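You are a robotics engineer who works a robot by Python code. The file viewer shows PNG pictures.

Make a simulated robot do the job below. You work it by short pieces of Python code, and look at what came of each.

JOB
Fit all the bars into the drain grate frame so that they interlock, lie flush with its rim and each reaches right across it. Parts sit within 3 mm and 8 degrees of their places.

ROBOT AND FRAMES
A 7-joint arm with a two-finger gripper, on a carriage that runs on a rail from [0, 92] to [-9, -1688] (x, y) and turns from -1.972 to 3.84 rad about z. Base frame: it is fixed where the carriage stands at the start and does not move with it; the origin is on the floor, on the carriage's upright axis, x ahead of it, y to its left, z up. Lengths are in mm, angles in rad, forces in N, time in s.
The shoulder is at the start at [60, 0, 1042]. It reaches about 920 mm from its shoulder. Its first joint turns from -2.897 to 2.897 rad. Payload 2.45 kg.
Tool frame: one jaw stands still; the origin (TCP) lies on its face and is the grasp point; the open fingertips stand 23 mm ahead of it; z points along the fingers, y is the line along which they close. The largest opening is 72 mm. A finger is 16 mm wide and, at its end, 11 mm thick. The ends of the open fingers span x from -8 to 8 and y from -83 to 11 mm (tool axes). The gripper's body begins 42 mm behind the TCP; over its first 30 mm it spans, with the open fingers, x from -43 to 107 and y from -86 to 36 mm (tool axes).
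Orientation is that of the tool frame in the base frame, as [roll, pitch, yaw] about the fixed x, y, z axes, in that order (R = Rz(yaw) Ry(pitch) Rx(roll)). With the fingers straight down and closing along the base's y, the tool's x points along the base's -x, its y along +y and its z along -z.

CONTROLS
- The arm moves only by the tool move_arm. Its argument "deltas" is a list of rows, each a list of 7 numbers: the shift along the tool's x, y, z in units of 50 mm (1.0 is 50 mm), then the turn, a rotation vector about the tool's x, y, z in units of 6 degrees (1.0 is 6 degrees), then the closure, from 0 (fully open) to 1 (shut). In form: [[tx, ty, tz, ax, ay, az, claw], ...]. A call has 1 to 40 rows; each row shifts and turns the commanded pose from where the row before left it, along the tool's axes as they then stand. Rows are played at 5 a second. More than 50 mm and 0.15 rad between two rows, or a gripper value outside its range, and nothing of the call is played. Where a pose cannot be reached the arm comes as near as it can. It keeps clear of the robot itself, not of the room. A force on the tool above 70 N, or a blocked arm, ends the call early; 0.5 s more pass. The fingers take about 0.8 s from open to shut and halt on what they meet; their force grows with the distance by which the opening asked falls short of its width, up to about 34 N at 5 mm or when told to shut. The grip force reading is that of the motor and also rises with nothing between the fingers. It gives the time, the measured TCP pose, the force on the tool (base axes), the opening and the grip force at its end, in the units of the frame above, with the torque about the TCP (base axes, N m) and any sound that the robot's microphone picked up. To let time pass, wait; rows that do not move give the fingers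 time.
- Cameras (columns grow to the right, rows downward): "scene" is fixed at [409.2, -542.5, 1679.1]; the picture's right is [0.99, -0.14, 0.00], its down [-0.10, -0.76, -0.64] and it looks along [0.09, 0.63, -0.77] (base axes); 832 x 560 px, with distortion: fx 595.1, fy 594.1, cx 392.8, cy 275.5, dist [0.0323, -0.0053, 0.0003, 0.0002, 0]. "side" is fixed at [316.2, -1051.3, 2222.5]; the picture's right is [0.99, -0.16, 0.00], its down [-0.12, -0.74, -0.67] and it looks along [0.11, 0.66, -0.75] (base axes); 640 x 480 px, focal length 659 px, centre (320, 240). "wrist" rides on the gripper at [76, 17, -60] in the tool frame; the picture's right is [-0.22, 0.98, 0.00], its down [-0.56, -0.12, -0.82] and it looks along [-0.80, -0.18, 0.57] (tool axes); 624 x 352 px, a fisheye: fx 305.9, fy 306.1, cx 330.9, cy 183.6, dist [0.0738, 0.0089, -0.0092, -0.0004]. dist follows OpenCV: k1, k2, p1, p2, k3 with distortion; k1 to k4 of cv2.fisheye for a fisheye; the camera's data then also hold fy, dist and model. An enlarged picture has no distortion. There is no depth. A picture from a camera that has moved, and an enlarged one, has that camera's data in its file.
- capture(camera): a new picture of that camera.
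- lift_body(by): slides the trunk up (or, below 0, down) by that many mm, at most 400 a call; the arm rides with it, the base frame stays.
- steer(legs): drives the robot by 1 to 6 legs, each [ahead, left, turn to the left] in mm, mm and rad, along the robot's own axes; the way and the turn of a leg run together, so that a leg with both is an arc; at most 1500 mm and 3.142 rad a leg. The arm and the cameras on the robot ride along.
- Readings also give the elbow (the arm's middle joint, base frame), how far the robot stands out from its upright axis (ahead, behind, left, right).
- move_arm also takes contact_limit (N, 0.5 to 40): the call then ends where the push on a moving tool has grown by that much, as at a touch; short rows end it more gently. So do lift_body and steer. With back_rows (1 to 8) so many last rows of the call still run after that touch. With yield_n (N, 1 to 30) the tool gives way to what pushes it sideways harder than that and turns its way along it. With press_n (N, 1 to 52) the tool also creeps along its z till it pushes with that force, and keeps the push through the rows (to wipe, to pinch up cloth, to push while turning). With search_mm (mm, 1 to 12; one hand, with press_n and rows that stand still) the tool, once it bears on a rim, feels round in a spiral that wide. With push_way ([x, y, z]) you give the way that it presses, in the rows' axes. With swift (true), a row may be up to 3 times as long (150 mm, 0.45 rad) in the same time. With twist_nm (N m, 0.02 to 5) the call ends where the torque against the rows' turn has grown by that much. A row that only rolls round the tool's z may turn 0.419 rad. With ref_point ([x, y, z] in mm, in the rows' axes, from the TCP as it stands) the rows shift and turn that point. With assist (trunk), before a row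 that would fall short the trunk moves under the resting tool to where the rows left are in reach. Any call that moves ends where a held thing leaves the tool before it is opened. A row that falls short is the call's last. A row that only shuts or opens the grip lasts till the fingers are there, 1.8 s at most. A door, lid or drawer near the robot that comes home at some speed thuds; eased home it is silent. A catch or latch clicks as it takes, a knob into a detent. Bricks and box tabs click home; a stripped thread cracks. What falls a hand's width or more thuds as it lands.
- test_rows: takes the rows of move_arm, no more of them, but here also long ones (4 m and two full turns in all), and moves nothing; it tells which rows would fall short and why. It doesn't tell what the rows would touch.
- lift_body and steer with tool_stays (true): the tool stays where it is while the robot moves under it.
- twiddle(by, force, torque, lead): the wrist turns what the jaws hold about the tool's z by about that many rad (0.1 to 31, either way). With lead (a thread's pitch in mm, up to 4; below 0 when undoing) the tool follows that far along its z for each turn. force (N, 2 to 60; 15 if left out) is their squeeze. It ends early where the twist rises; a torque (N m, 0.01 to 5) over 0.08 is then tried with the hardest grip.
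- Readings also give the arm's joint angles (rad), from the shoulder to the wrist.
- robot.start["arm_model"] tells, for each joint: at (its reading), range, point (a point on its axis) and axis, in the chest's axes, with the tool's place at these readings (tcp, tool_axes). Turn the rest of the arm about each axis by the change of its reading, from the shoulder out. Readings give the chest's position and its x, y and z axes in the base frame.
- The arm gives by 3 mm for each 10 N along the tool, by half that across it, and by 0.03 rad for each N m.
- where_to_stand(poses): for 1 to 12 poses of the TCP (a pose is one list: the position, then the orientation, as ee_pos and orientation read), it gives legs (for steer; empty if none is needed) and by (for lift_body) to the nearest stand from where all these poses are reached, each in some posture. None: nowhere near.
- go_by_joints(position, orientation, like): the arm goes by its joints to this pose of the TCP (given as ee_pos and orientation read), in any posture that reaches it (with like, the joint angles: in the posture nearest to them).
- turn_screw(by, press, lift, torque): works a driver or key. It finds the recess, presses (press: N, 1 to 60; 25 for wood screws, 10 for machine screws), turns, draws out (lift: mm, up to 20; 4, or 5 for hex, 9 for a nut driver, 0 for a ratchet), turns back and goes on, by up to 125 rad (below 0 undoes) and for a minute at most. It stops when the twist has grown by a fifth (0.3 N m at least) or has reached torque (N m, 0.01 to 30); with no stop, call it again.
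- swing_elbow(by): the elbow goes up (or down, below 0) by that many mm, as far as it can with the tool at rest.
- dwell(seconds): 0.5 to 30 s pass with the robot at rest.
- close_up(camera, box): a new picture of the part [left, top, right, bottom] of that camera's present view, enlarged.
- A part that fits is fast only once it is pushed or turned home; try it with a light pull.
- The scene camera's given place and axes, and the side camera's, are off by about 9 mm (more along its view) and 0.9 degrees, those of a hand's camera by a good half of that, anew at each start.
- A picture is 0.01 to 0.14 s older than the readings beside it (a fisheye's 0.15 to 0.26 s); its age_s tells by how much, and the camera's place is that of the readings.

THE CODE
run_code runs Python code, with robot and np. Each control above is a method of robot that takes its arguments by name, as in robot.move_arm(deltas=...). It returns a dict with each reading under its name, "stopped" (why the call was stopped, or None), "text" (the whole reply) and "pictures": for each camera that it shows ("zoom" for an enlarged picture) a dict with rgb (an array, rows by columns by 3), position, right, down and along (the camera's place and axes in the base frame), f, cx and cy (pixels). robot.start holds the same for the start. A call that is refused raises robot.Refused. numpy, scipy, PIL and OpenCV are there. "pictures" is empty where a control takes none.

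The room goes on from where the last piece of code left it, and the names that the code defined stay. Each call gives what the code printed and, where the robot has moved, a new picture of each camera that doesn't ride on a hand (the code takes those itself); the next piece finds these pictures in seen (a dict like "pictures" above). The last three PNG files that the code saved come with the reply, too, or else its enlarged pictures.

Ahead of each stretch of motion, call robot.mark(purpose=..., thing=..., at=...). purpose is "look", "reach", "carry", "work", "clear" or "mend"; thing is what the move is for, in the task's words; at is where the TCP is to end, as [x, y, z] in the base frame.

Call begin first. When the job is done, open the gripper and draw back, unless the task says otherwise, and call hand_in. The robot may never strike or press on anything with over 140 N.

Request:
begin()

```text
The code runs in /workdir/runs/start0.
time: 0.0
ee_pos: [309.9, -213.2, 1200.3]
orientation: [3.141, 0.0, -3.141]
wrist_force: [-0.3, -0.5, 0.4]
moment: [-0.02, -0.01, -0.01]
opening: 71.8
finger_force: 0.1
joint angles: [0.452, -0.075, -0.241, 1.969, -0.447, 1.478, -1.114]
elbow: [64.1, -10.4, 1449.4]
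trunk travel left (down, up): [-525.0, 65.0]
robot x, y, heading: [-2.8, 0.1, 0.0]
stands out: [371.0, 228.0, 303.0, 1898.0]
chest position: [1.0, -0.4, 1041.8]
chest axes: [[1.0, 0.0, 0.0], [0.0, 1.0, 0.0], [0.0, 0.0, 1.0]]
at 0 s; pictures: scene, side
```

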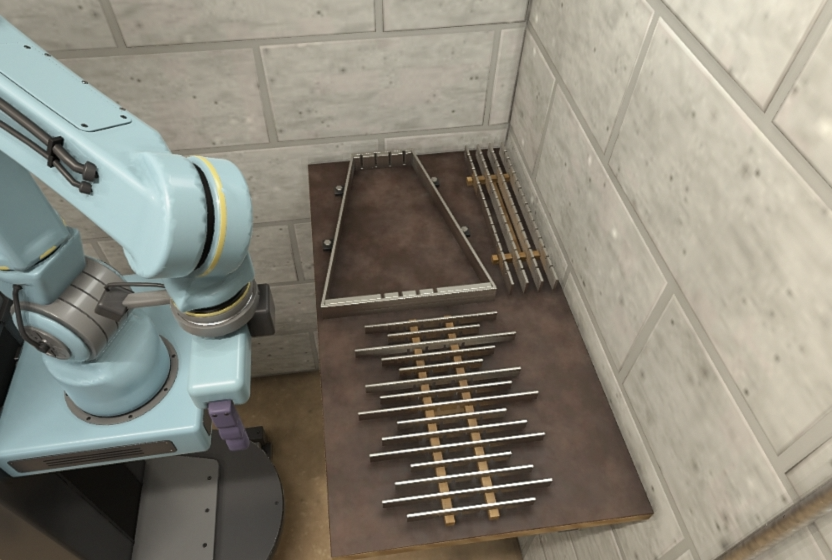

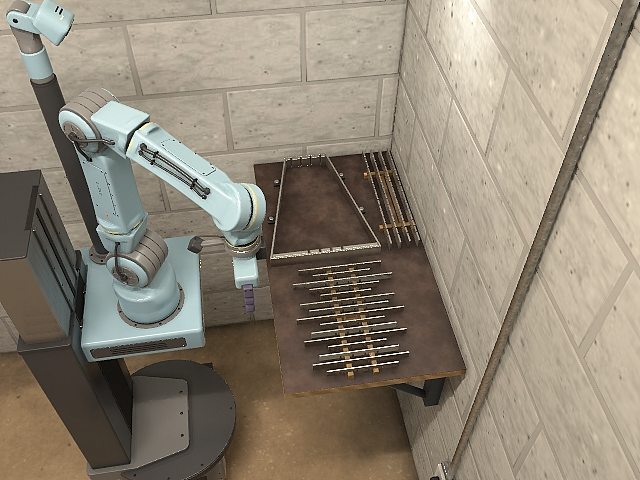

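```python
import numpy as np, cv2
from PIL import Image
print(robot.start.keys())
print(robot.start['arm_model'])
for k,v in robot.start['pictures'].items():
    print(k,{a:b for a,b in v.items() if a!='rgb'})
r=robot.close_up(camera='scene',box=[300,130,580,330])
print(r['text']); 
z=r['pictures']['zoom']; print({a:b for a,b in z.items() if a!='rgb'}, z['rgb'].shape)
r2=robot.close_up(camera='scene',box=[320,290,600,540])
```

```text
dict_keys(['stopped', 'text', 'time', 'ee_pos', 'orientation', 'wrist_force', 'moment', 'opening', 'finger_force', 'joint angles', 'elbow', 'trunk travel left (down, up)', 'robot x, y, heading', 'stands out', 'chest position', 'chest axes', 'pictures', 'arm_model'])
{'at': [0.45169, -0.07522, -0.24033, 1.96925, -0.44646, 1.47794, -1.113], 'range': [[-2.86234, 2.86234], [-1.46608, 2.05949], [-2.56563, 2.56563], [0.03491, 2.56563], [-2.86234, 2.86234], [-2.86234, 2.86234], [-3.00197, 3.00197]], 'point': [[60.0, 0.0, -168.4], [60.0, 0.0, 0.0], [51.8, 4.0, 121.4], [61.9, -11.1, 407.5], [147.0, -81.6, 410.6], [308.7, -213.7, 340.2], [308.7, -213.7, 270.2]], 'axis': [[0.0, 0.0, -1.0], [0.4364, 0.8997, 0.0], [-0.0676, 0.0328, 0.9972], [0.6375, 0.7702, 0.0179], [0.7336, -0.5997, -0.3197], [0.7768, 0.3827, -0.5002], [0.0, 0.0, -1.0]], 'slides': [False, False, False, False, False, False, False], 'tcp': [308.7, -213.7, 158.6], 'tool_axes': [[-1.0, 0.0, 0.0], [0.0, 1.0, 0.0], [0.0, 0.0, -1.0]]}
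scene {'position': array([ 409.2, -542.5, 1679.1]), 'right': array([ 0.9908, -0.1354,  0.    ]), 'down': array([-0.1041, -0.7621, -0.639 ]), 'along': array([ 0.0865,  0.6332, -0.7692]), 'f': 595.1, 'cx': 392.8, 'cy': 275.5, 'fy': 594.1, 'dist': array([ 0.0323, -0.0053,  0.0003,  0.0002,  0.    ]), 'model': 'radial', 'age_s': 0.044}
wrist {'position': array([ 232. , -197.6, 1260.8]), 'right': array([2.186e-01, 9.758e-01, 3.000e-04]), 'down': array([ 0.5591, -0.1255,  0.8195]), 'along': array([ 0.7998, -0.1791, -0.573 ]), 'f': 305.9, 'cx': 330.9, 'cy': 183.6, 'fy': 306.1, 'dist': array([ 0.0738,  0.0089, -0.0092, -0.0004]), 'model': 'fisheye', 'age_s': 0.218}
side {'position': array([  316.2, -1051.3,  2222.5]), 'right': array([ 0.9872, -0.1596,  0.    ]), 'down': array([-0.1191, -0.7367, -0.6656]), 'along': array([ 0.1062,  0.6571, -0.7463]), 'f': 659.4, 'cx': 320.0, 'cy': 240.0, 'age_s': 0.045}
2.82 times; it has an f, cx and cy of its own
{'position': array([ 409.2, -542.5, 1679.1]), 'right': array([ 0.9908, -0.1354,  0.    ]), 'down': array([-0.1041, -0.7621, -0.639 ]), 'along': array([ 0.0865,  0.6332, -0.7692]), 'f': 1675.6, 'cx': 283.8, 'cy': 409.6, 'age_s': 0.044} (563, 832, 3)
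at 0 s; pictures: 002_zoom.png, 003_zoom.png
```

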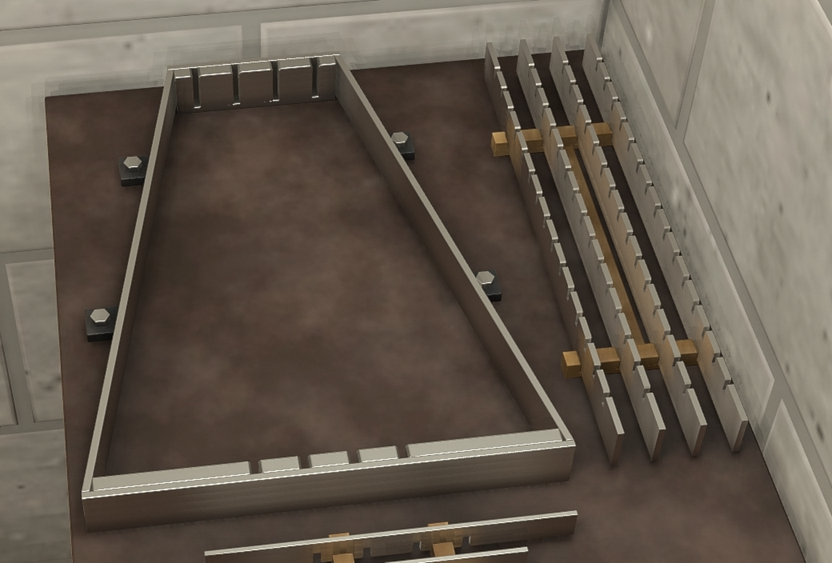

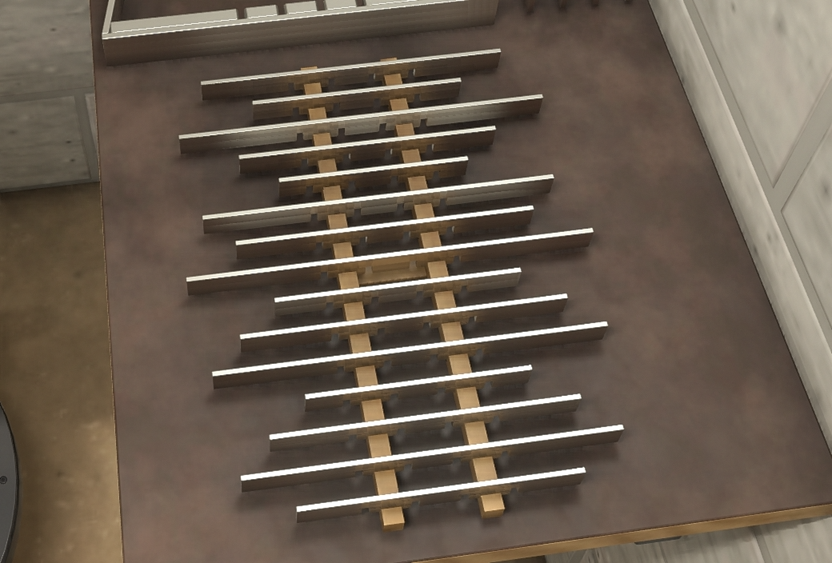

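```python
Z={}
def cu(name,cam,box):
    r=robot.close_up(camera=cam,box=box)
    Z[name]=r['pictures']['zoom']; print(name, r['text'][:80], Z[name]['rgb'].shape)
    return Z[name]
cu('s_far','scene',[330,135,470,229]);
cu('s_near','scene',[350,240,490,334]);
cu('s_long','scene',[440,135,580,229]);
```

```text
s_far 5.95 times; it has an f, cx and cy of its own (563, 832, 3)
s_near 5.95 times; it has an f, cx and cy of its own (563, 832, 3)
s_long 5.97 times; it has an f, cx and cy of its own (563, 832, 3)
at 0 s; pictures: 004_zoom.png, 005_zoom.png, 006_zoom.png
```

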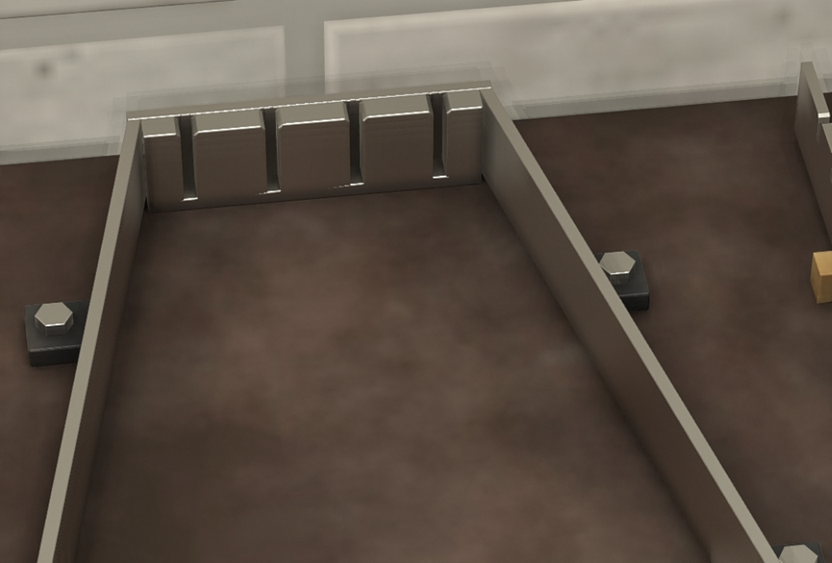

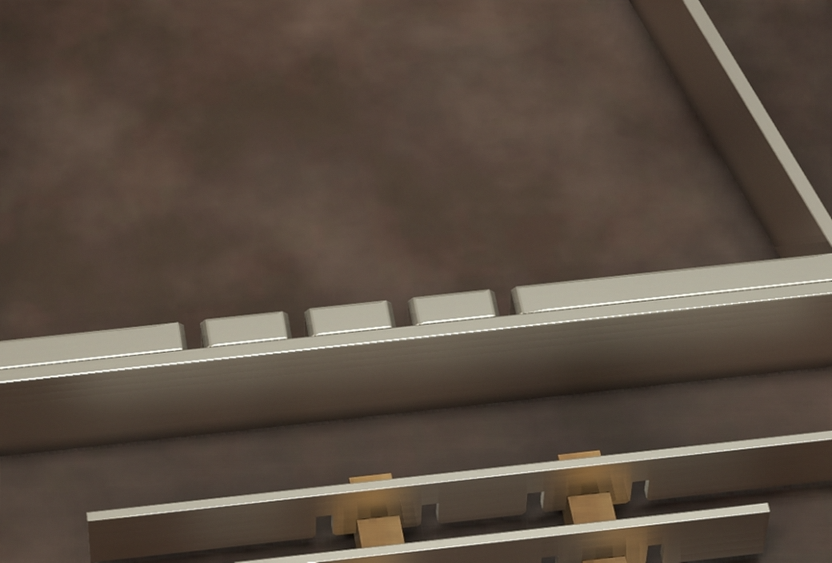

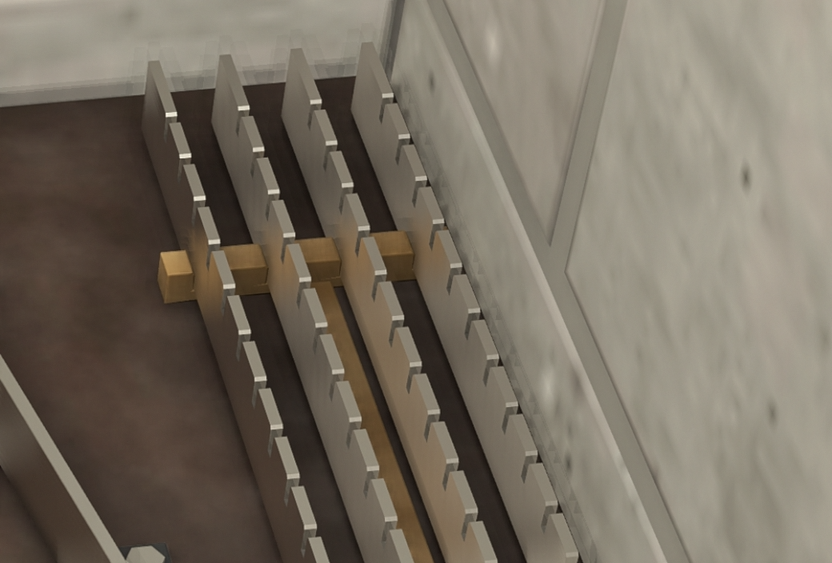

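```python
cu('s_long2','scene',[450,210,590,304]);
cu('s_c1','scene',[380,305,520,399]);
cu('s_c2','scene',[390,435,530,529]);
```

```text
s_long2 5.98 times; it has an f, cx and cy of its own (563, 832, 3)
s_c1 5.95 times; it has an f, cx and cy of its own (563, 832, 3)
s_c2 5.97 times; it has an f, cx and cy of its own (563, 832, 3)
at 0 s; pictures: 007_zoom.png, 008_zoom.png, 009_zoom.png
```

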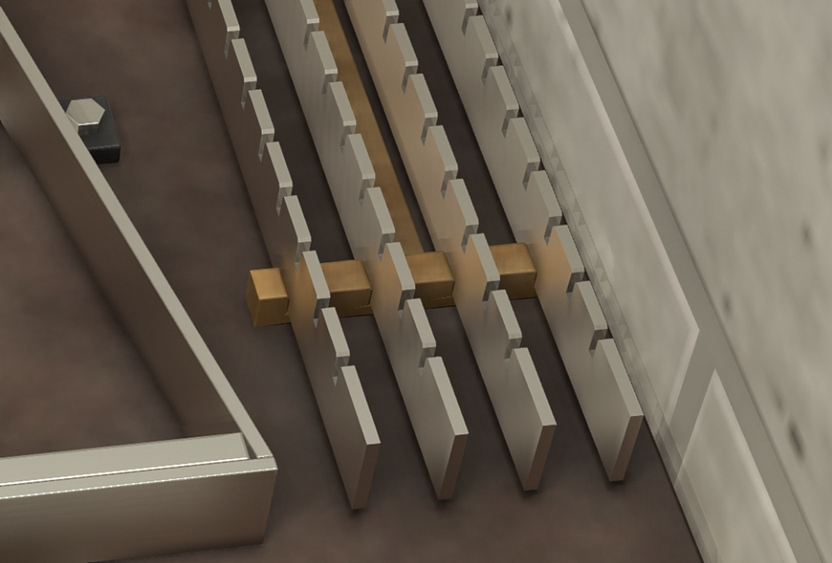

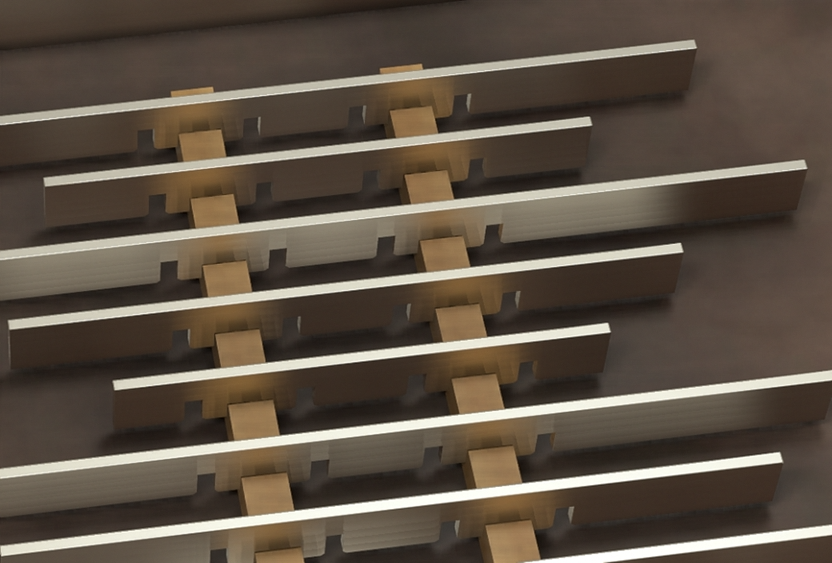

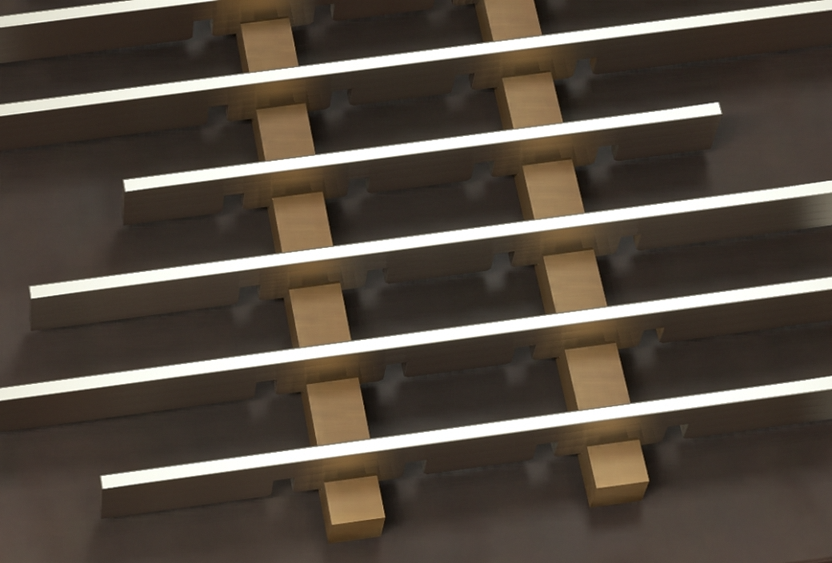

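```python
cu('d_frame','side',[255,140,425,268]);
cu('d_cross','side',[270,250,440,378]);
Image.fromarray(robot.start['pictures']['wrist']['rgb']).save('w0.png')
import os; print(os.getcwd(), os.listdir('.'))
```

```text
d_frame 3.75 times; it has an f, cx and cy of its own (480, 640, 3)
d_cross 3.75 times; it has an f, cx and cy of its own (480, 640, 3)
/workdir/runs/start0 ['now.json', '.link', '.new', '.mark', '.shown', 'printed.txt', 'w0.png', 'pics']
at 0 s; pictures: w0.png
```

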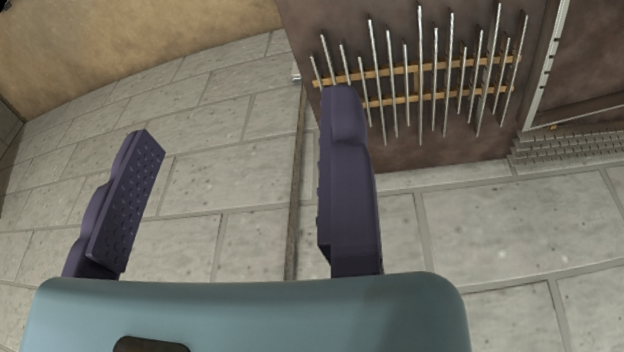

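```python
import os; print(os.listdir('pics'))
cu('w_cross','wrist',[300,0,560,160]);
cu('d_frame','side',[255,140,425,268]);
cu('d_cross','side',[270,250,440,378]);
for n in ['w_cross']: print({a:b for a,b in Z[n].items() if a!='rgb'})
```

```text
['011_zoom.png', '001_scene.png', '007_zoom.json', '004_zoom.png', '008_zoom.png', '000_scene.png', '003_zoom.json', '005_zoom.png', '002_zoom.json', '000_wrist.json', '000_scene.json', '011_zoom.json', '007_zoom.png', '001_side.png', '001_side.json', '010_zoom.json', '008_zoom.json', '009_zoom.png', '000_wrist.png', '006_zoom.json', '006_zoom.png', '004_zoom.json', '000_side.json', '010_zoom.png', '003_zoom.png', '009_zoom.json', '002_zoom.png', '005_zoom.json', '001_scene.json', '000_side.png']
w_cross 1.85 times; it has an f, cx and cy of its own (624, 624, 3)
d_frame 3.75 times; it has an f, cx and cy of its own (480, 640, 3)
d_cross 3.75 times; it has an f, cx and cy of its own (480, 640, 3)
{'position': array([ 232. , -197.6, 1260.8]), 'right': array([2.186e-01, 9.758e-01, 3.000e-04]), 'down': array([ 0.5591, -0.1255,  0.8195]), 'along': array([ 0.7998, -0.1791, -0.573 ]), 'f': 565.2, 'cx': 62.9, 'cy': 558.3, 'age_s': 0.218}
at 0 s; pictures: 012_zoom.png, 013_zoom.png, 014_zoom.png
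```

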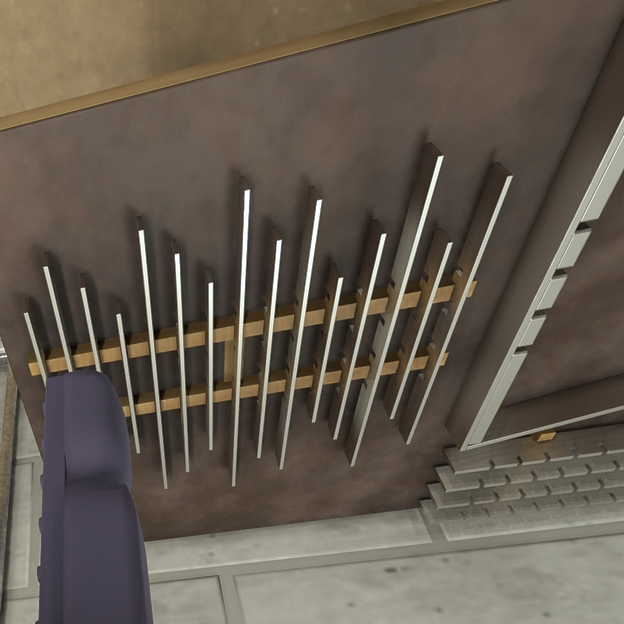

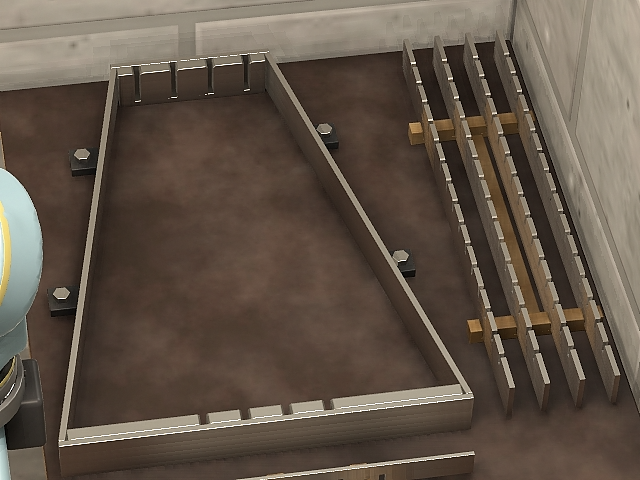

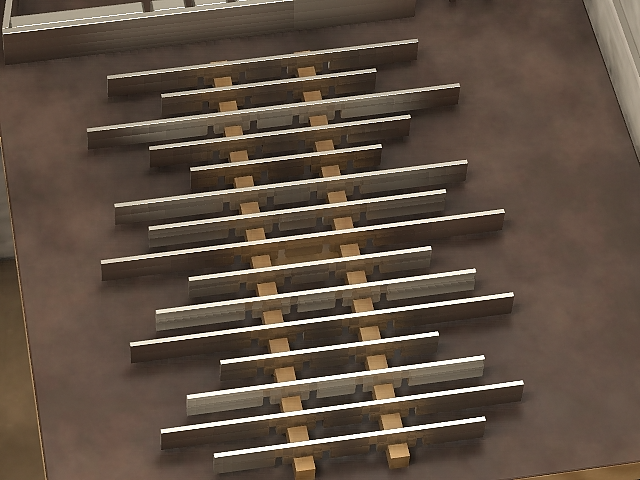

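```python
from scipy.spatial.transform import Rotation as Rot
from scipy.optimize import least_squares
Z['s_frame']=r['pictures']['zoom']; Z['s_cross']=r2['pictures']['zoom']
def ray(c,u,v):
    d=np.array(c['right'])*(u-c['cx'])/c['f']+np.array(c['down'])*(v-c['cy'])/c['f']+np.array(c['along'])
    return np.array(c['position'],float), d/np.linalg.norm(d)
def tri(obs):
    A=np.zeros((3,3));b=np.zeros(3)
    for c,u,v in obs:
        p,d=ray(c,u,v); M=np.eye(3)-np.outer(d,d); A+=M;b+=M@p
    X=np.linalg.solve(A,b)
    res=[np.linalg.norm(np.cross(X-ray(c,u,v)[0],ray(c,u,v)[1])) for c,u,v in obs]
    return X,res
def onz(c,u,v,z):
    p,d=ray(c,u,v); return p+d*(z-p[2])/d[2]
sc=[((202,84),(500,50)),((253,102),(460,79)),((179,137),(542,96)),((239,157),(495,127)),((279,180),(467,158)),((203,217),(553,176)),((236,243),(533,207)),((187,280),(592,230)),((275,300),(520,270)),((240,337),(567,296)),((213,373),(607,324)),((305,397),(531,367)),((270,437),(580,396)),((241,478),(623,427)),((297,509),(585,469))]
wc=[((510,177),(409,443)),((450,243),(392,418)),((440,156),(352,466)),((383,234),(336,439)),((340,278),(314,422)),((319,200),(281,469)),((279,240),(260,458)),((247,190),(234,486)),((211,283),(211,450)),((177,254),(187,472)),((141,230),(166,488)),((119,314),(138,453)),((83,288),None),((45,266),None),((27,313),None)]
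dc=[((107,77),(418,41)),((161,96),(376,70)),((87,130),(459,86)),((149,148),(410,117)),((190,170),(381,146)),((114,206),(467,162)),((148,229),(445,191)),((101,262),(504,212)),((188,279),(431,248)),((155,312),(475,271)),((130,344),(513,294)),((220,362),(438,334)),((186,397),(484,357)),((161,431),(523,382)),((213,456),(485,419))]
np.set_printoptions(precision=1,suppress=True,linewidth=150)
for i in range(15):
    P=[]
    for e in range(2):
        o=[(Z['s_cross'],*sc[i][e]),(Z['d_cross'],*dc[i][e])]
        if wc[i][e]: o.append((Z['w_cross'],*wc[i][e]))
        X,res=tri(o);P.append(X)
        print(i,e,X,np.array(res),end=' | ')
    print(np.linalg.norm(P[0]-P[1]).round(1))
```

```text
0 0 [437.   31.8 872. ] [11.1  7.3  3.9] | 0 1 [659.5  30.  873.4] [10.1  6.1  4.2] | 222.5
1 0 [471.8   9.5 872.3] [10.   6.8  3.4] | 1 1 [624.2   7.9 873.6] [9.9 6.4 3.6] | 152.4
2 0 [416.5 -11.7 870.9] [10.1  7.2  3. ] | 2 1 [678.5 -16.  875.1] [9.8 6.3 3.8] | 262.1
3 0 [456.4 -34.8 872.2] [10.1  7.2  3. ] | 3 1 [639.  -36.5 874.1] [9.8 6.2 3.9] | 182.6
4 0 [481.3 -57.4 872.4] [9.8 7.  3. ] | 4 1 [613.6 -58.6 874. ] [10.   6.6  3.7] | 132.3
5 0 [426.2 -78.1 870.7] [9.7 7.2 2.8] | 5 1 [668.4 -81.9 875. ] [9.7 6.5 3.5] | 242.3
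6 0 [ 446.  -100.8  871.1] [9.8 7.3 2.8] | 6 1 [ 648.5 -103.   874.8] [10.1  6.6  3.9] | 202.5
7 0 [ 411.  -122.5  870.4] [10.1  7.7  2.6] | 7 1 [ 683.2 -126.1  875.1] [9.5 6.2 3.8] | 272.2
8 0 [ 465.9 -145.4  872. ] [10.   7.4  2.8] | 8 1 [ 628.1 -147.8  875. ] [9.8 6.8 3.4] | 162.2
9 0 [ 440.4 -167.5  871.9] [9.9 7.5 2.7] | 9 1 [ 652.6 -170.7  875.8] [9.6 6.9 3.1] | 212.3
10 0 [ 420.6 -189.1  871.3] [9.6 7.7 2.3] | 10 1 [ 672.8 -192.3  875.1] [9.8 7.2 3.1] | 252.2
11 0 [ 475.4 -212.1  872.3] [9.9 7.6 2.8] | 11 1 [ 617.5 -214.3  875.3] [9.2 6.8 2.9] | 142.1
12 0 [ 450.2 -234.1  872.3] [9.8 7.6 2.6] | 12 1 [ 623.5 -272.3  947. ] [0.4 0.4] | 192.5
13 0 [ 429.9 -256.3  872.3] [9.5 7.7 2.5] | 13 1 [ 643.  -291.5  944.1] [0.3 0.3] | 227.5
14 0 [ 460.1 -278.4  872.3] [9.7 7.5 2.7] | 14 1 [ 616.3 -309.6  938.8] [1.1 1.1] | 172.7
at 0 s; pictures: none, as the robot has not moved
```

```python
cu('w_fr','wrist',[490,60,624,190]);
cu('s_wall','scene',[480,200,700,540]);
obs=[] # (point name, camera key, image key,u,v)
for i in range(15):
    for e in range(2):
        n=f'c{i}_{e}'
        obs.append((n,'s','s_cross',*sc[i][e])); obs.append((n,'d','d_cross',*dc[i][e]))
        if wc[i][e]: obs.append((n,'w','w_cross',*wc[i][e]))
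for n,a,b in [('fFL',(168,67),(110,64)),('fFR',(339,55),(268,52)),('fNL',(82,497),(58,445)),('fNR',(575,445),(473,398)),('b0',(132,162),(82,154)),('b1',(99,316),(62,294)),('b2',(400,138),(324,129)),('b3',(485,278),(400,257)),('gNL',(84,531),(61,477)),('gNR',(571,480),(470,429))]:
    obs.append((n,'s','s_frame',*a)); obs.append((n,'d','d_frame',*b))
for i,(a,b) in enumerate(zip([(373,444),(461,434),(549,425),(636,416)],[(512,388),(547,383),(582,378),(616,373)])):
    obs.append((f'lN{i}','s','s_long2',*a)); obs.append((f'lN{i}','d','d_frame',*b))
for i,(a,b) in enumerate(zip([(153,62),(225,55),(296,49),(367,43)],[(406,40),(438,37),(469,34),(500,31)])):
    obs.append((f'lF{i}','s','s_long',*a)); obs.append((f'lF{i}','d','d_frame',*b))
names=sorted(set(o[0] for o in obs))
def adj(c,p):
    R=Rot.from_rotvec(p[3:6]).as_matrix()
    c=dict(c); c['position']=np.array(c['position'])+p[:3]
    for k in ('right','down','along'): c[k]=R@np.array(c[k])
    return c
def proj(c,X):
    d=np.atleast_2d(X)-c['position']; z=d@c['along']
    return np.stack([c['cx']+c['f']*(d@c['right'])/z,c['cy']+c['f']*(d@c['down'])/z],-1)
X0=np.array([tri([(Z[o[2]],o[3],o[4]) for o in obs if o[0]==n])[0] for n in names])
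def fun(x):
    cp={'s':x[0:6],'d':x[6:12],'w':x[12:18]}; X=dict(zip(names,x[21:].reshape(-1,3)))
    r=[]
    for n,ck,ik,u,v in obs: r+=list((proj(adj(Z[ik],cp[ck]),X[n])[0]-[u,v])/0.8)
    for k,s in (('s',1),('d',1),('w',.55)):
        r+=list(cp[k][:3]/(6*s)); r+=list(cp[k][3:]/(0.009*s))
    for n in names:
        if n[0]=='c': r.append((X[n][2]-x[18])/0.2)
        if n[0]=='f': r.append((X[n][2]-x[19])/0.2)
        if n[0]=='l': r.append((X[n][2]-x[20])/0.2)
    return np.array(r)
s=least_squares(fun,np.r_[np.zeros(18),870,880,880,X0.ravel()],x_scale='jac',loss='soft_l1')
print(s.cost); print(s.x[:18].reshape(3,6)*[1,1,1,1000,1000,1000]); print(s.x[18:21])
X=dict(zip(names,s.x[21:].reshape(-1,3)))
for n in names:
    if n[0]!='c': print(n,X[n])
for i in range(15):
    a,b=X[f'c{i}_0'],X[f'c{i}_1']; print(i,(a+b)/2,np.linalg.norm(a-b).round(1),np.degrees(np.arctan2(*(b-a)[1::-1])).round(2))
CP={'s':s.x[0:6],'d':s.x[6:12],'w':s.x[12:18]}
```

```text
w_fr 2.58 times; it has an f, cx and cy of its own (624, 624, 3)
s_wall 1.66 times; it has an f, cx and cy of its own (563, 832, 3)
28.683793434488443
[[-2.3  5.1 -0.6  8.6  3.8  0.3]
 [-5.5 -3.7 -0.5 -0.6 -4.1  0.2]
 [ 2.3 -0.2  0.3 -2.9  6.   2.8]]
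[874.8 879.5 891.1]
b0 [418.4 395.4 862.5]
b1 [384.9 232.8 874.6]
b2 [615.5 392.6 864. ]
b3 [642.1 224.7 881.7]
fFL [452.9 479.8 879.5]
fFR [583.  475.2 879.5]
fNL [365.4  80.9 879.5]
fNR [666.6  78.7 879.5]
gNL [364.5  68.7 860.6]
gNR [661.5  61.5 866.8]
lF0 [694.7 459.  891.1]
lF1 [721.  459.2 891.1]
lF2 [746.8 459.  891.1]
lF3 [772.8 458.8 891.1]
lN0 [692.7  74.2 891.1]
lN1 [718.7  74.4 891.1]
lN2 [744.6  74.2 891.1]
lN3 [770.3  74.  891.1]
0 [545.5  32.3 874.8] 222.1 -0.23
1 [545.2  10.3 874.8] 152.2 -0.18
2 [545.  -12.2 874.8] 262.4 -0.33
3 [545.  -33.9 874.8] 182.5 -0.12
4 [544.7 -56.2 874.8] 132.3 -0.06
5 [544.7 -78.2 874.8] 242.6 -0.3
6 [ 544.5 -100.1  874.8] 202.8 -0.12
7 [ 544.5 -122.4  874.8] 272.5 -0.29
8 [ 544.4 -144.4  874.8] 162.5 -0.35
9 [ 544.1 -166.6  874.8] 212.7 -0.36
10 [ 544.2 -188.4  874.8] 252.4 -0.37
11 [ 543.9 -210.6  874.8] 142.4 -0.39
12 [ 543.9 -232.5  874.8] 192.5 -0.24
13 [ 543.9 -254.7  874.8] 232.9 -0.24
14 [ 543.8 -276.6  874.8] 172.8 -0.24
at 0 s; pictures: 015_zoom.png, 016_zoom.png
```

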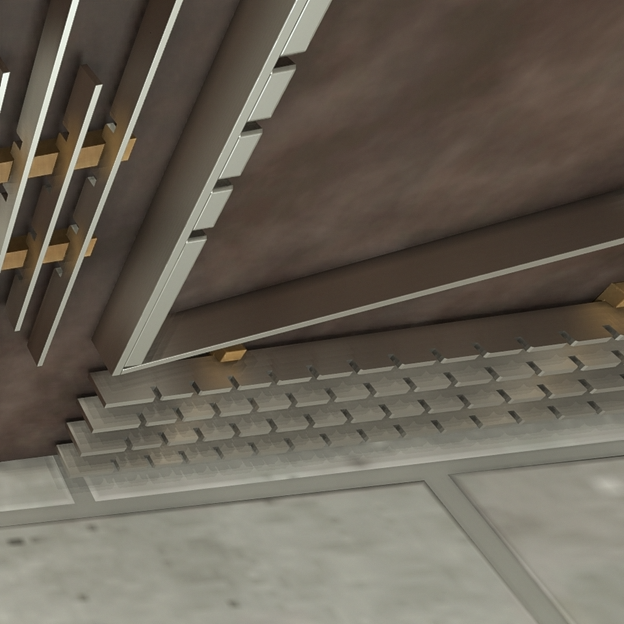

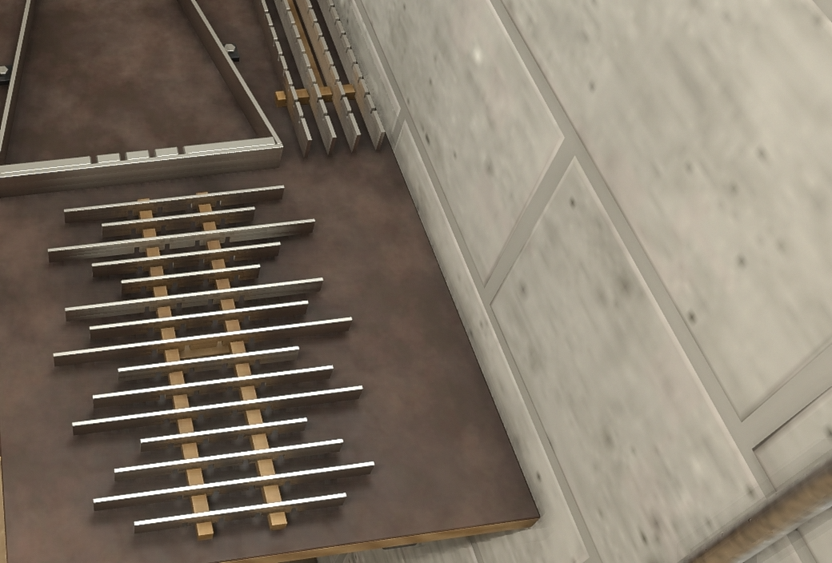

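```python
cu('s_corner','scene',[470,120,590,200]);
cu('w_l','wrist',[500,120,560,175]);
Z['s_tabl']=cu('s_tabl','scene',[540,440,700,547]);
obs.append(('fNR','w','w_fr',121,375))
for i,p in enumerate([(104,404),(93,428),(82,452),(72,475)]): obs.append((f'lN{i}','w','w_fr',*p))
s=least_squares(fun,s.x,x_scale='jac',loss='soft_l1')
print(s.cost); print(s.x[:18].reshape(3,6)*[1,1,1,1000,1000,1000]); print(s.x[18:21])
X=dict(zip(names,s.x[21:].reshape(-1,3)))
for n in names:
    if n[0]!='c': print(n,X[n])
CP={'s':s.x[0:6],'d':s.x[6:12],'w':s.x[12:18]}
for z in (840,845,850):
    print(z,[onz(adj(Z['s_wall'],CP['s']),u,v,z) for u,v in [(540,517),(388,135),(460,315)]],[onz(adj(Z['s_frame'],CP['s']),u,v,z) for u,v in [(45,97),(84,531),(571,480),(590,51),(175,112)]])
```

```text
s_corner 6.97 times; it has an f, cx and cy of its own (563, 832, 3)
w_l 7.05 times; it has an f, cx and cy of its own (624, 624, 3)
s_tabl 5.27 times; it has an f, cx and cy of its own (563, 832, 3)
44.960361869387036
[[-0.9  6.1 -0.   6.8  5.9  0.5]
 [-5.6 -1.6  0.6 -2.2 -3.6 -0.3]
 [ 1.7 -0.9 -0.2 -2.7  4.7  2.3]]
[875.3 884.  883.5]
b0 [417.9 390.8 865.3]
b1 [384.6 229.1 877.2]
b2 [616.5 398.2 857.1]
b3 [643.6 230.5 874.1]
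fFL [452.1 472.6 884. ]
fFR [581.5 467.7 884. ]
fNL [365.1  76.6 884. ]
fNR [664.8  74.6 884. ]
gNL [364.1  66.6 862.3]
gNR [661.4  62.  864.8]
lF0 [696.3 466.  883.5]
lF1 [722.8 466.1 883.5]
lF2 [748.8 465.8 883.5]
lF3 [774.9 465.6 883.5]
lN0 [694.6  78.9 883.5]
lN1 [720.7  79.  883.5]
lN2 [746.8  78.8 883.5]
lN3 [772.8  78.8 883.5]
840 [array([ 793. , -306.4,  840. ]), array([797. , 107.6, 840. ]), array([ 795.2, -116.4,  840. ])] [array([356.9, 504.3, 840. ]), array([362.5,  84. , 840. ]), array([669.5,  80.7, 840. ]), array([789.6, 499.1, 840. ]), array([455.3, 472. , 840. ])]
845 [array([ 790.7, -307.7,  845. ]), array([794.7, 103.8, 845. ]), array([ 792.9, -118.9,  845. ])] [array([357.2, 498.1, 845. ]), array([362.8,  80.3, 845. ]), array([667.9,  77. , 845. ]), array([787.3, 492.9, 845. ]), array([455., 466., 845.])]
850 [array([ 788.4, -309.1,  850. ]), array([792.4,  99.9, 850. ]), array([ 790.6, -121.4,  850. ])] [array([357.5, 491.9, 850. ]), array([363.1,  76.6, 850. ]), array([666.4,  73.3, 850. ]), array([785.1, 486.8, 850. ]), array([454.7, 460. , 850. ])]
at 0 s; pictures: 017_zoom.png, 018_zoom.png, 019_zoom.png
```

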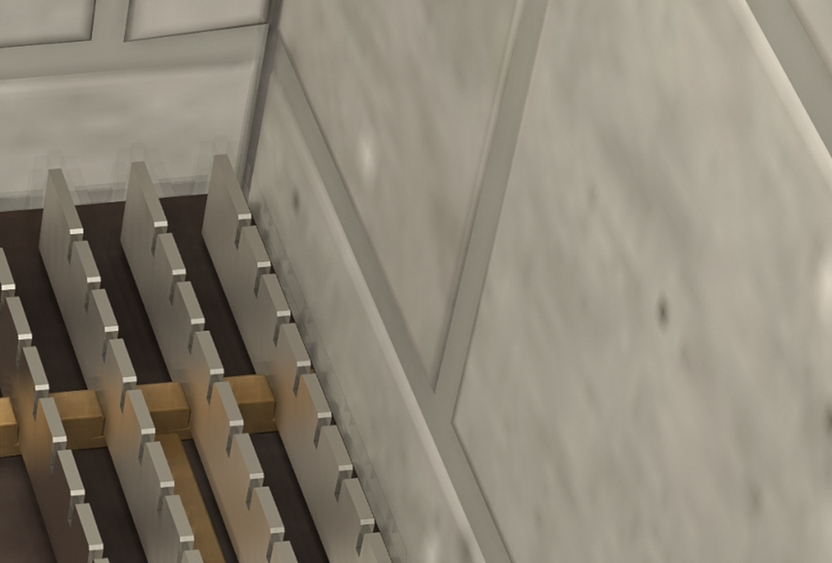

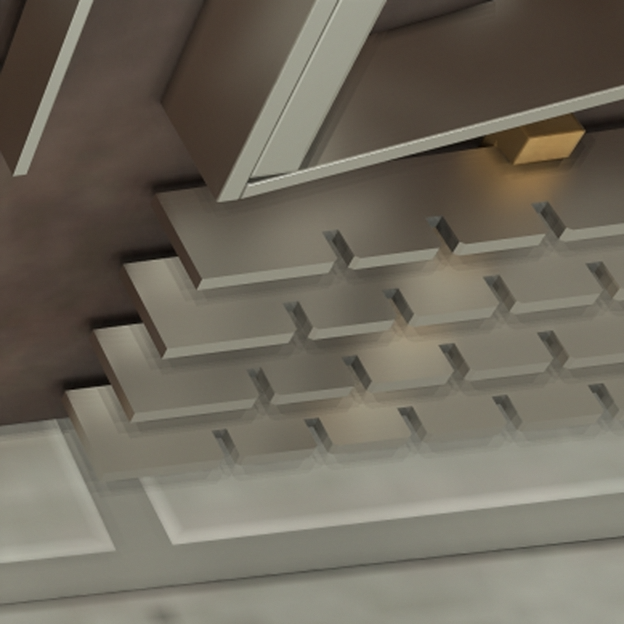

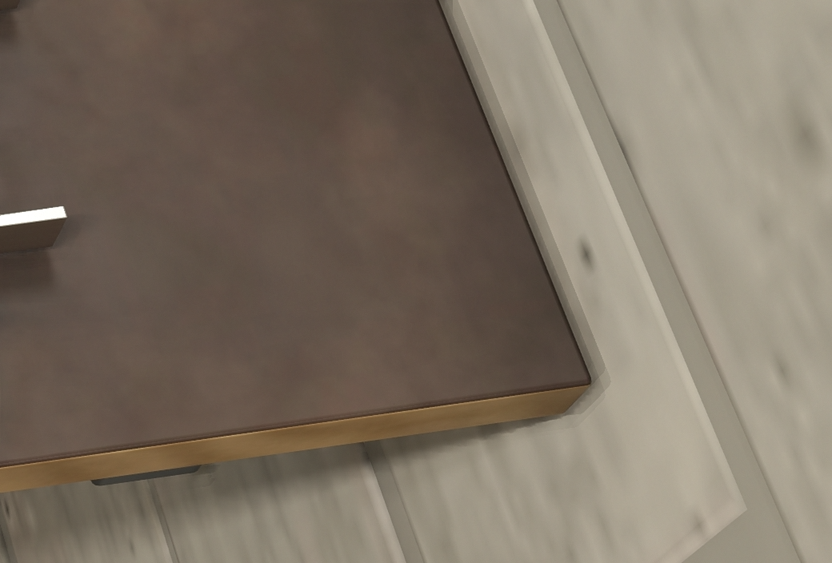

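```python
for a,b in [((697,333),(173,543)),((716,372),(115,551))]:
    print(tri([(adj(Z['s_long2'],CP['s']),*a),(adj(Z['w_l'],CP['w']),*b)]))
def Rdown(yaw):
    # yaw: direction of tool x in the base plane
    x=np.array([np.cos(yaw),np.sin(yaw),0]); z=np.array([0,0,-1.]); return np.stack([x,np.cross(z,x),z],1)
def eul(R): return list(Rot.from_matrix(R).as_euler('xyz'))
for yaw in (np.pi/2,-np.pi/2):
    R=Rdown(yaw)
    print(yaw, robot.where_to_stand(poses=[[776,272,895]+eul(R),[696,272,895]+eul(R),[480,272,895]+eul(R),[776,272,960]+eul(R)]))
for yaw in (0,np.pi):
    R=Rdown(yaw)
    print(yaw, robot.where_to_stand(poses=[[545,-277,885]+eul(R),[516,430,895]+eul(R),[516,110,895]+eul(R),[545,30,885]+eul(R)]))
```

```text
(array([795. ,  97.9, 894.7]), [np.float64(0.1271183502409575), np.float64(0.12711835024095033)])
(array([795.8,  83.1, 894.5]), [np.float64(0.30116079607263585), np.float64(0.301160796072665)])
1.5707963267948966 {'stopped': None, 'text': 'legs: None\nby: None', 'legs': None, 'by': None, 'pictures': {}}
-1.5707963267948966 {'stopped': None, 'text': 'legs: None\nby: None', 'legs': None, 'by': None, 'pictures': {}}
0 {'stopped': None, 'text': 'legs: [[0.4, 69.9, 0.0]]\nby: 0.0', 'legs': [[0.4, 69.9, 0.0]], 'by': 0.0, 'pictures': {}}
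3.141592653589793 {'stopped': None, 'text': 'legs: [[0.4, 69.9, 0.0]]\nby: 0.0', 'legs': [[0.4, 69.9, 0.0]], 'by': 0.0, 'pictures': {}}
at 0 s; pictures: scene, side
```

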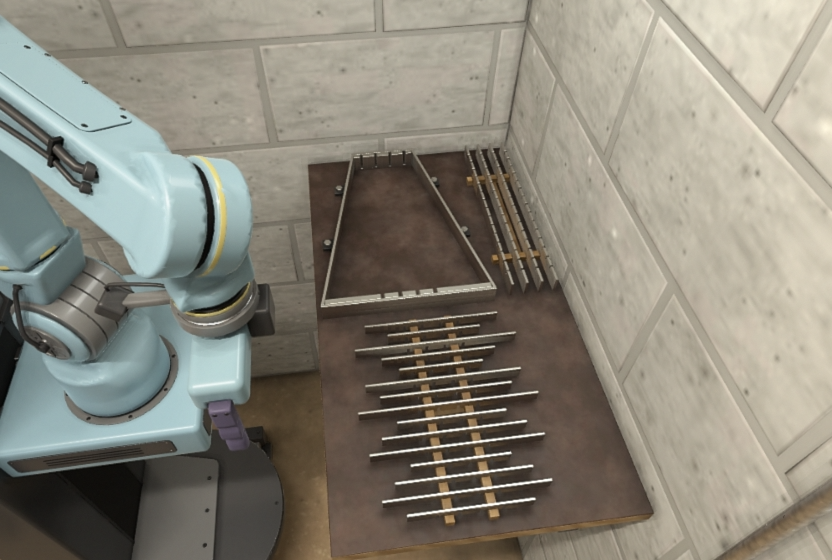

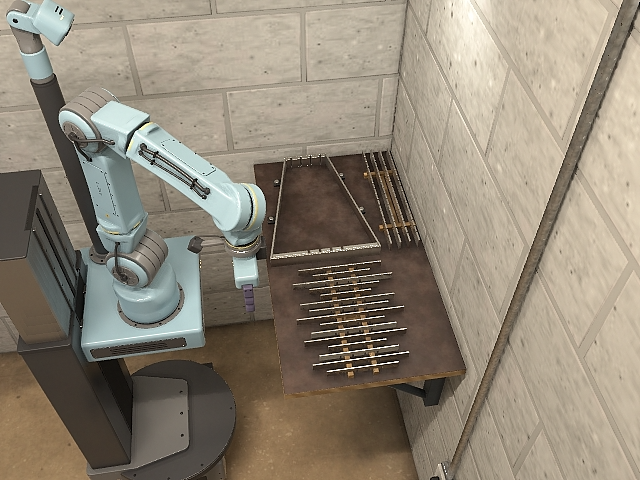

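```python
def Rtilt(yaw,a):  # lean so that fingers point toward +x by angle a
    return Rot.from_rotvec([0,-a,0]).as_matrix()@Rdown(yaw)
for x in (698,724,750,776):
    for a in (0,3,6,10,20):
        R=Rtilt(np.pi/2,np.radians(a))
        w=robot.where_to_stand(poses=[[x,272,895]+eul(R),[x,272,930]+eul(R)])
        print(x,a,w['legs'],w['by'])
cu('s_hand','scene',[120,240,320,460]);
cu('d_hand','side',[170,170,310,330]);
cu('s_rack','scene',[480,235,560,289]);
```

```text
698 0 [[0.5, 89.6, 0.0]] 0.0
698 3 [[0.5, 89.6, 0.0]] 0.0
698 6 [[0.5, 89.6, 0.0]] 0.0
698 10 [[0.5, 89.6, 0.0]] 0.0
698 20 [[0.5, 89.6, 0.0]] 0.0
724 0 [[0.5, 89.6, 0.0]] 0.0
724 3 [[0.5, 89.6, 0.0]] 0.0
724 6 [[0.5, 89.6, 0.0]] 0.0
724 10 [[0.5, 89.6, 0.0]] 0.0
724 20 [[0.5, 89.6, 0.0]] 0.0
750 0 None None
750 3 None None
750 6 [[0.5, 89.6, 0.0], [0.0, 0.0, 0.262]] 0.0
750 10 [[0.5, 89.6, 0.0]] 0.0
750 20 [[0.5, 89.6, 0.0]] 0.0
776 0 None None
776 3 None None
776 6 None None
776 10 None None
776 20 [[0.5, 89.6, 0.0]] 0.0
s_hand 2.56 times; it has an f, cx and cy of its own (563, 832, 3)
d_hand 3.00 times; it has an f, cx and cy of its own (480, 640, 3)
s_rack 10.42 times; it has an f, cx and cy of its own (563, 832, 3)
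at 0 s; pictures: scene, side, 045_zoom.png, 046_zoom.png, 047_zoom.png
```

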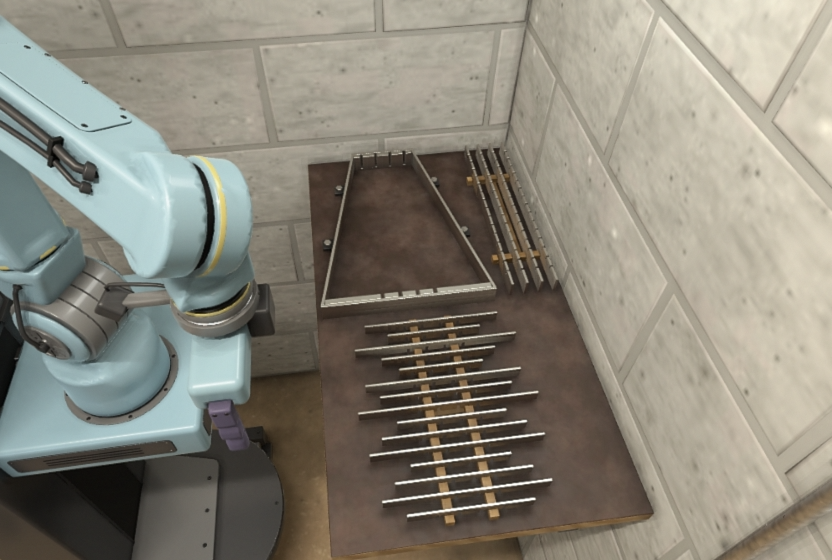

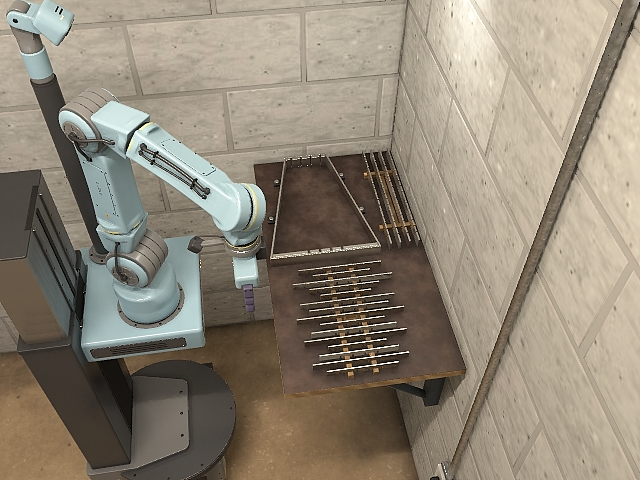

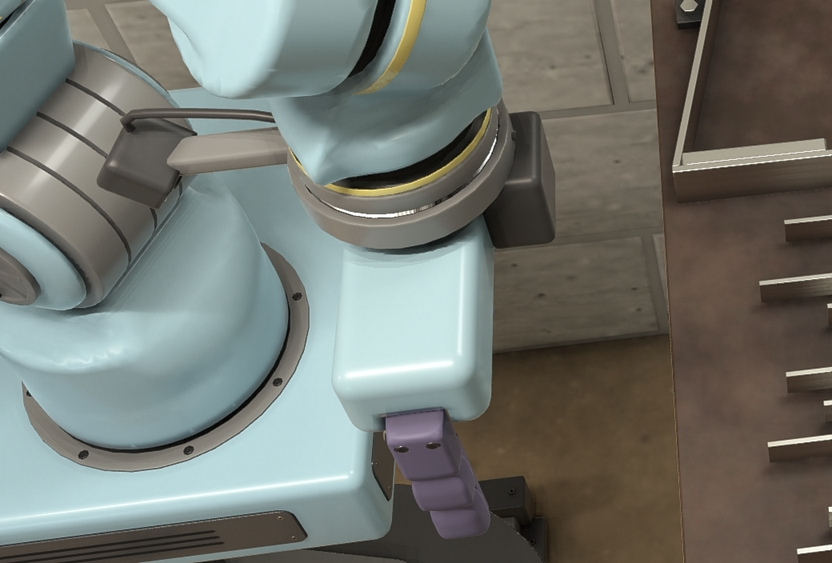

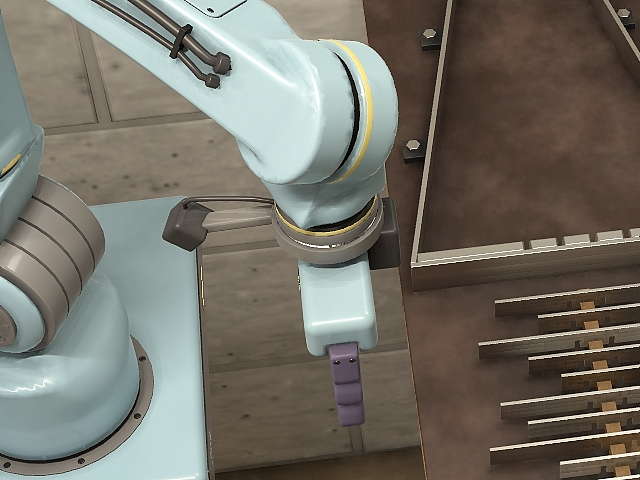

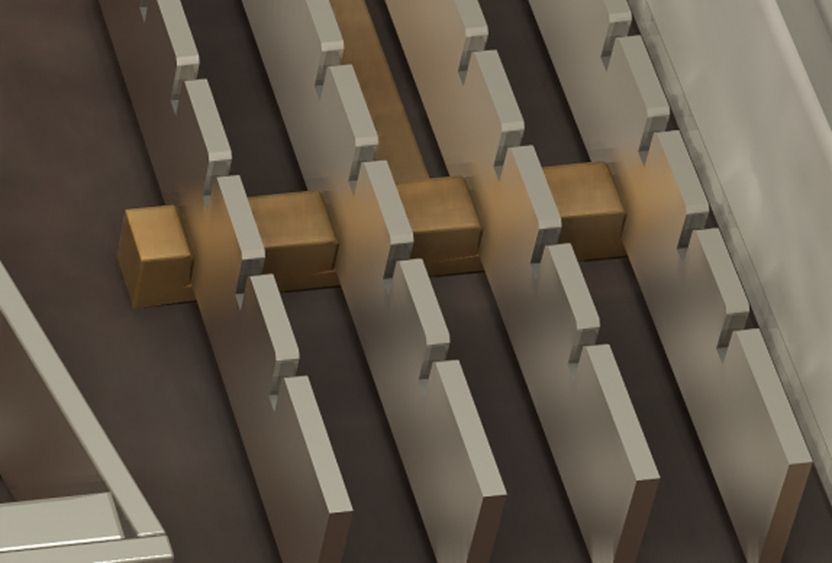

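```python
from scipy.spatial.transform import Slerp
import pickle, time
ST={'last':robot.start}
def pose(r=None):
    r=r or ST['last']; return np.array(r['ee_pos'],float), Rot.from_euler('xyz',r['orientation']).as_matrix()
def show(r):
    p,R=pose(r)
    yaw=np.degrees(np.arctan2(R[1,0],R[0,0]))
    print('t',r['time'],'p',p,'yaw %.2f'%yaw,'zaxis(mrad)',R[:2,2]*1000,'F',np.array(r['wrist_force']),'M',r['moment'],'open',r['opening'],'gf',r['finger_force'],'stop',r['stopped'])
def rows_from(p0,R0,seq):
    rows=[];p,R=p0,R0
    for q,S,c in seq:
        rows.append([*(R.T@(q-p)/50),*(Rot.from_matrix(R.T@S).as_rotvec()/np.radians(6)),float(c)]); p,R=q,S
    return [[float(v) for v in r] for r in rows]
def claw(op): return float(np.clip(1-op/72,0,1))
def path(p0,R0,c0,wps,vmax=42,wmax=0.13,rad=25,ease=True):
    # wps: list of (pos,R,claw); rounded corners, eased ends
    P=[np.array(p0,float)]+[np.array(w[0],float) for w in wps]; Rs=[R0]+[w[1] for w in wps]; C=[c0]+[w[2] for w in wps]
    L=[max(np.linalg.norm(P[i+1]-P[i])/vmax,Rot.from_matrix(Rs[i].T@Rs[i+1]).magnitude()/wmax,1e-3) for i in range(len(wps))]
    T=np.r_[0,np.cumsum(L)]; sl=Slerp(T,Rot.from_matrix(np.array(Rs)))
    tot=T[-1]
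    n=int(np.ceil(tot+(1.6 if ease else 0)))
    w=np.ones(n)
    if ease and n>=3:
        w[0]=w[-1]=0.45
        if n>=6: w[1]=w[-2]=0.8
    s=np.cumsum(w)/w.sum()*tot
    out=[]
    for t in s:
        t=min(t,tot)
        out.append((np.array([np.interp(t,T,[p[k] for p in P]) for k in range(3)]),sl(t).as_matrix(),np.interp(t,T,C)))
    return out
def run(seq,p0=None,R0=None,**kw):
    if p0 is None: p0,R0=pose()
    r=robot.move_arm(deltas=rows_from(p0,R0,seq),**kw); ST['last']=r; ST['c']=seq[-1][2]; ST['cmd']=seq[-1][:2]; show(r); return r
ST['c']=0.0
V=[] # stored views
def snap(tag,cam,box=None):
    r=robot.close_up(camera=cam,box=box) if box is not None else robot.capture(camera=cam)
    c=dict(r['pictures']['zoom' if box is not None else cam]); c['cam']=cam; c['tag']=tag; c['tcp']=pose(); Z[tag]=c; return c
robot.mark(purpose='reach',thing='first long bar',at=[698,272,895])
r=robot.steer(legs=[[0.5,89.6,0]]); ST['last']=r; print(r['text'])
p0,R0=pose()
seq=path(p0,R0,0,[([420,60,1070],Rdown(np.pi),claw(40))])
t=robot.test_rows(deltas=rows_from(p0,R0,seq)); print(t['text'])
r=run(seq); print(r['text']); print(r['pictures'].keys())
c=snap('A','wrist'); Image.fromarray(c['rgb']).save('a.png'); print({a:b for a,b in c.items() if a!='rgb'})
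```

```text
time: 1.4
ee_pos: [309.0, -126.8, 1201.5]
orientation: [3.141, 0.0, -3.141]
wrist_force: [-0.3, 0.1, -0.1]
moment: [-0.04, 0.01, 0.02]
opening: 71.8
finger_force: 0.1
joint angles: [0.452, -0.075, -0.241, 1.969, -0.447, 1.478, -1.114]
elbow: [62.9, 76.1, 1448.2]
trunk travel left (down, up): [-525.0, 65.0]
robot x, y, heading: [2.7, 88.6, -0.002]
stands out: [371.0, 228.0, 225.0, 1986.0]
chest position: [0.8, 86.7, 1042.6]
chest axes: [[1.0, -0.0001, 0.0001], [0.0001, 1.0, 0.0001], [-0.0001, -0.0001, 1.0]]
every row is in reach
t 3.8 p [ 420.2   60.8 1069.9] yaw -179.85 zaxis(mrad) [-4.   0.6] F [ 0.8  0.6 -0.7] M [0.01, -0.01, -0.02] open 40.4 gf 0.0 stop None
time: 3.8
ee_pos: [420.2, 60.8, 1069.9]
orientation: [3.141, -0.004, -3.139]
wrist_force: [0.8, 0.6, -0.7]
moment: [0.01, -0.01, -0.02]
opening: 40.4
finger_force: 0.0
joint angles: [0.138, 0.14, 0.07, 2.162, -0.276, 0.983, -0.323]
elbow: [155.4, 77.4, 1438.3]
joints allow a turn about the tool's z of: [3.491, -2.793]
trunk travel left (down, up): [-525.0, 65.0]
robot x, y, heading: [2.7, 89.0, -0.002]
stands out: [476.0, 228.0, 225.0, 1986.0]
chest position: [0.8, 87.2, 1042.6]
chest axes: [[1.0, 0.0, 0.0001], [0.0, 1.0, 0.0], [-0.0001, 0.0, 1.0]]
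dict_keys([])
{'position': array([ 344.2,   76.9, 1129.4]), 'right': array([ 0.2,  1. , -0. ]), 'down': array([ 0.6, -0.1,  0.8]), 'along': array([ 0.8, -0.2, -0.6]), 'f': 305.9, 'cx': 330.9, 'cy': 183.6, 'fy': 306.1, 'dist': array([ 0.1,  0. , -0. , -0. ]), 'model': 'fisheye', 'age_s': 0.23, 'cam': 'wrist', 'tag': 'A', 'tcp': (array([ 420.2,   60.8, 1069.9]), array([[-1., -0., -0.],
       [-0.,  1.,  0.],
       [ 0.,  0., -1.]]))}
at 4 s; pictures: scene, side, a.png
```

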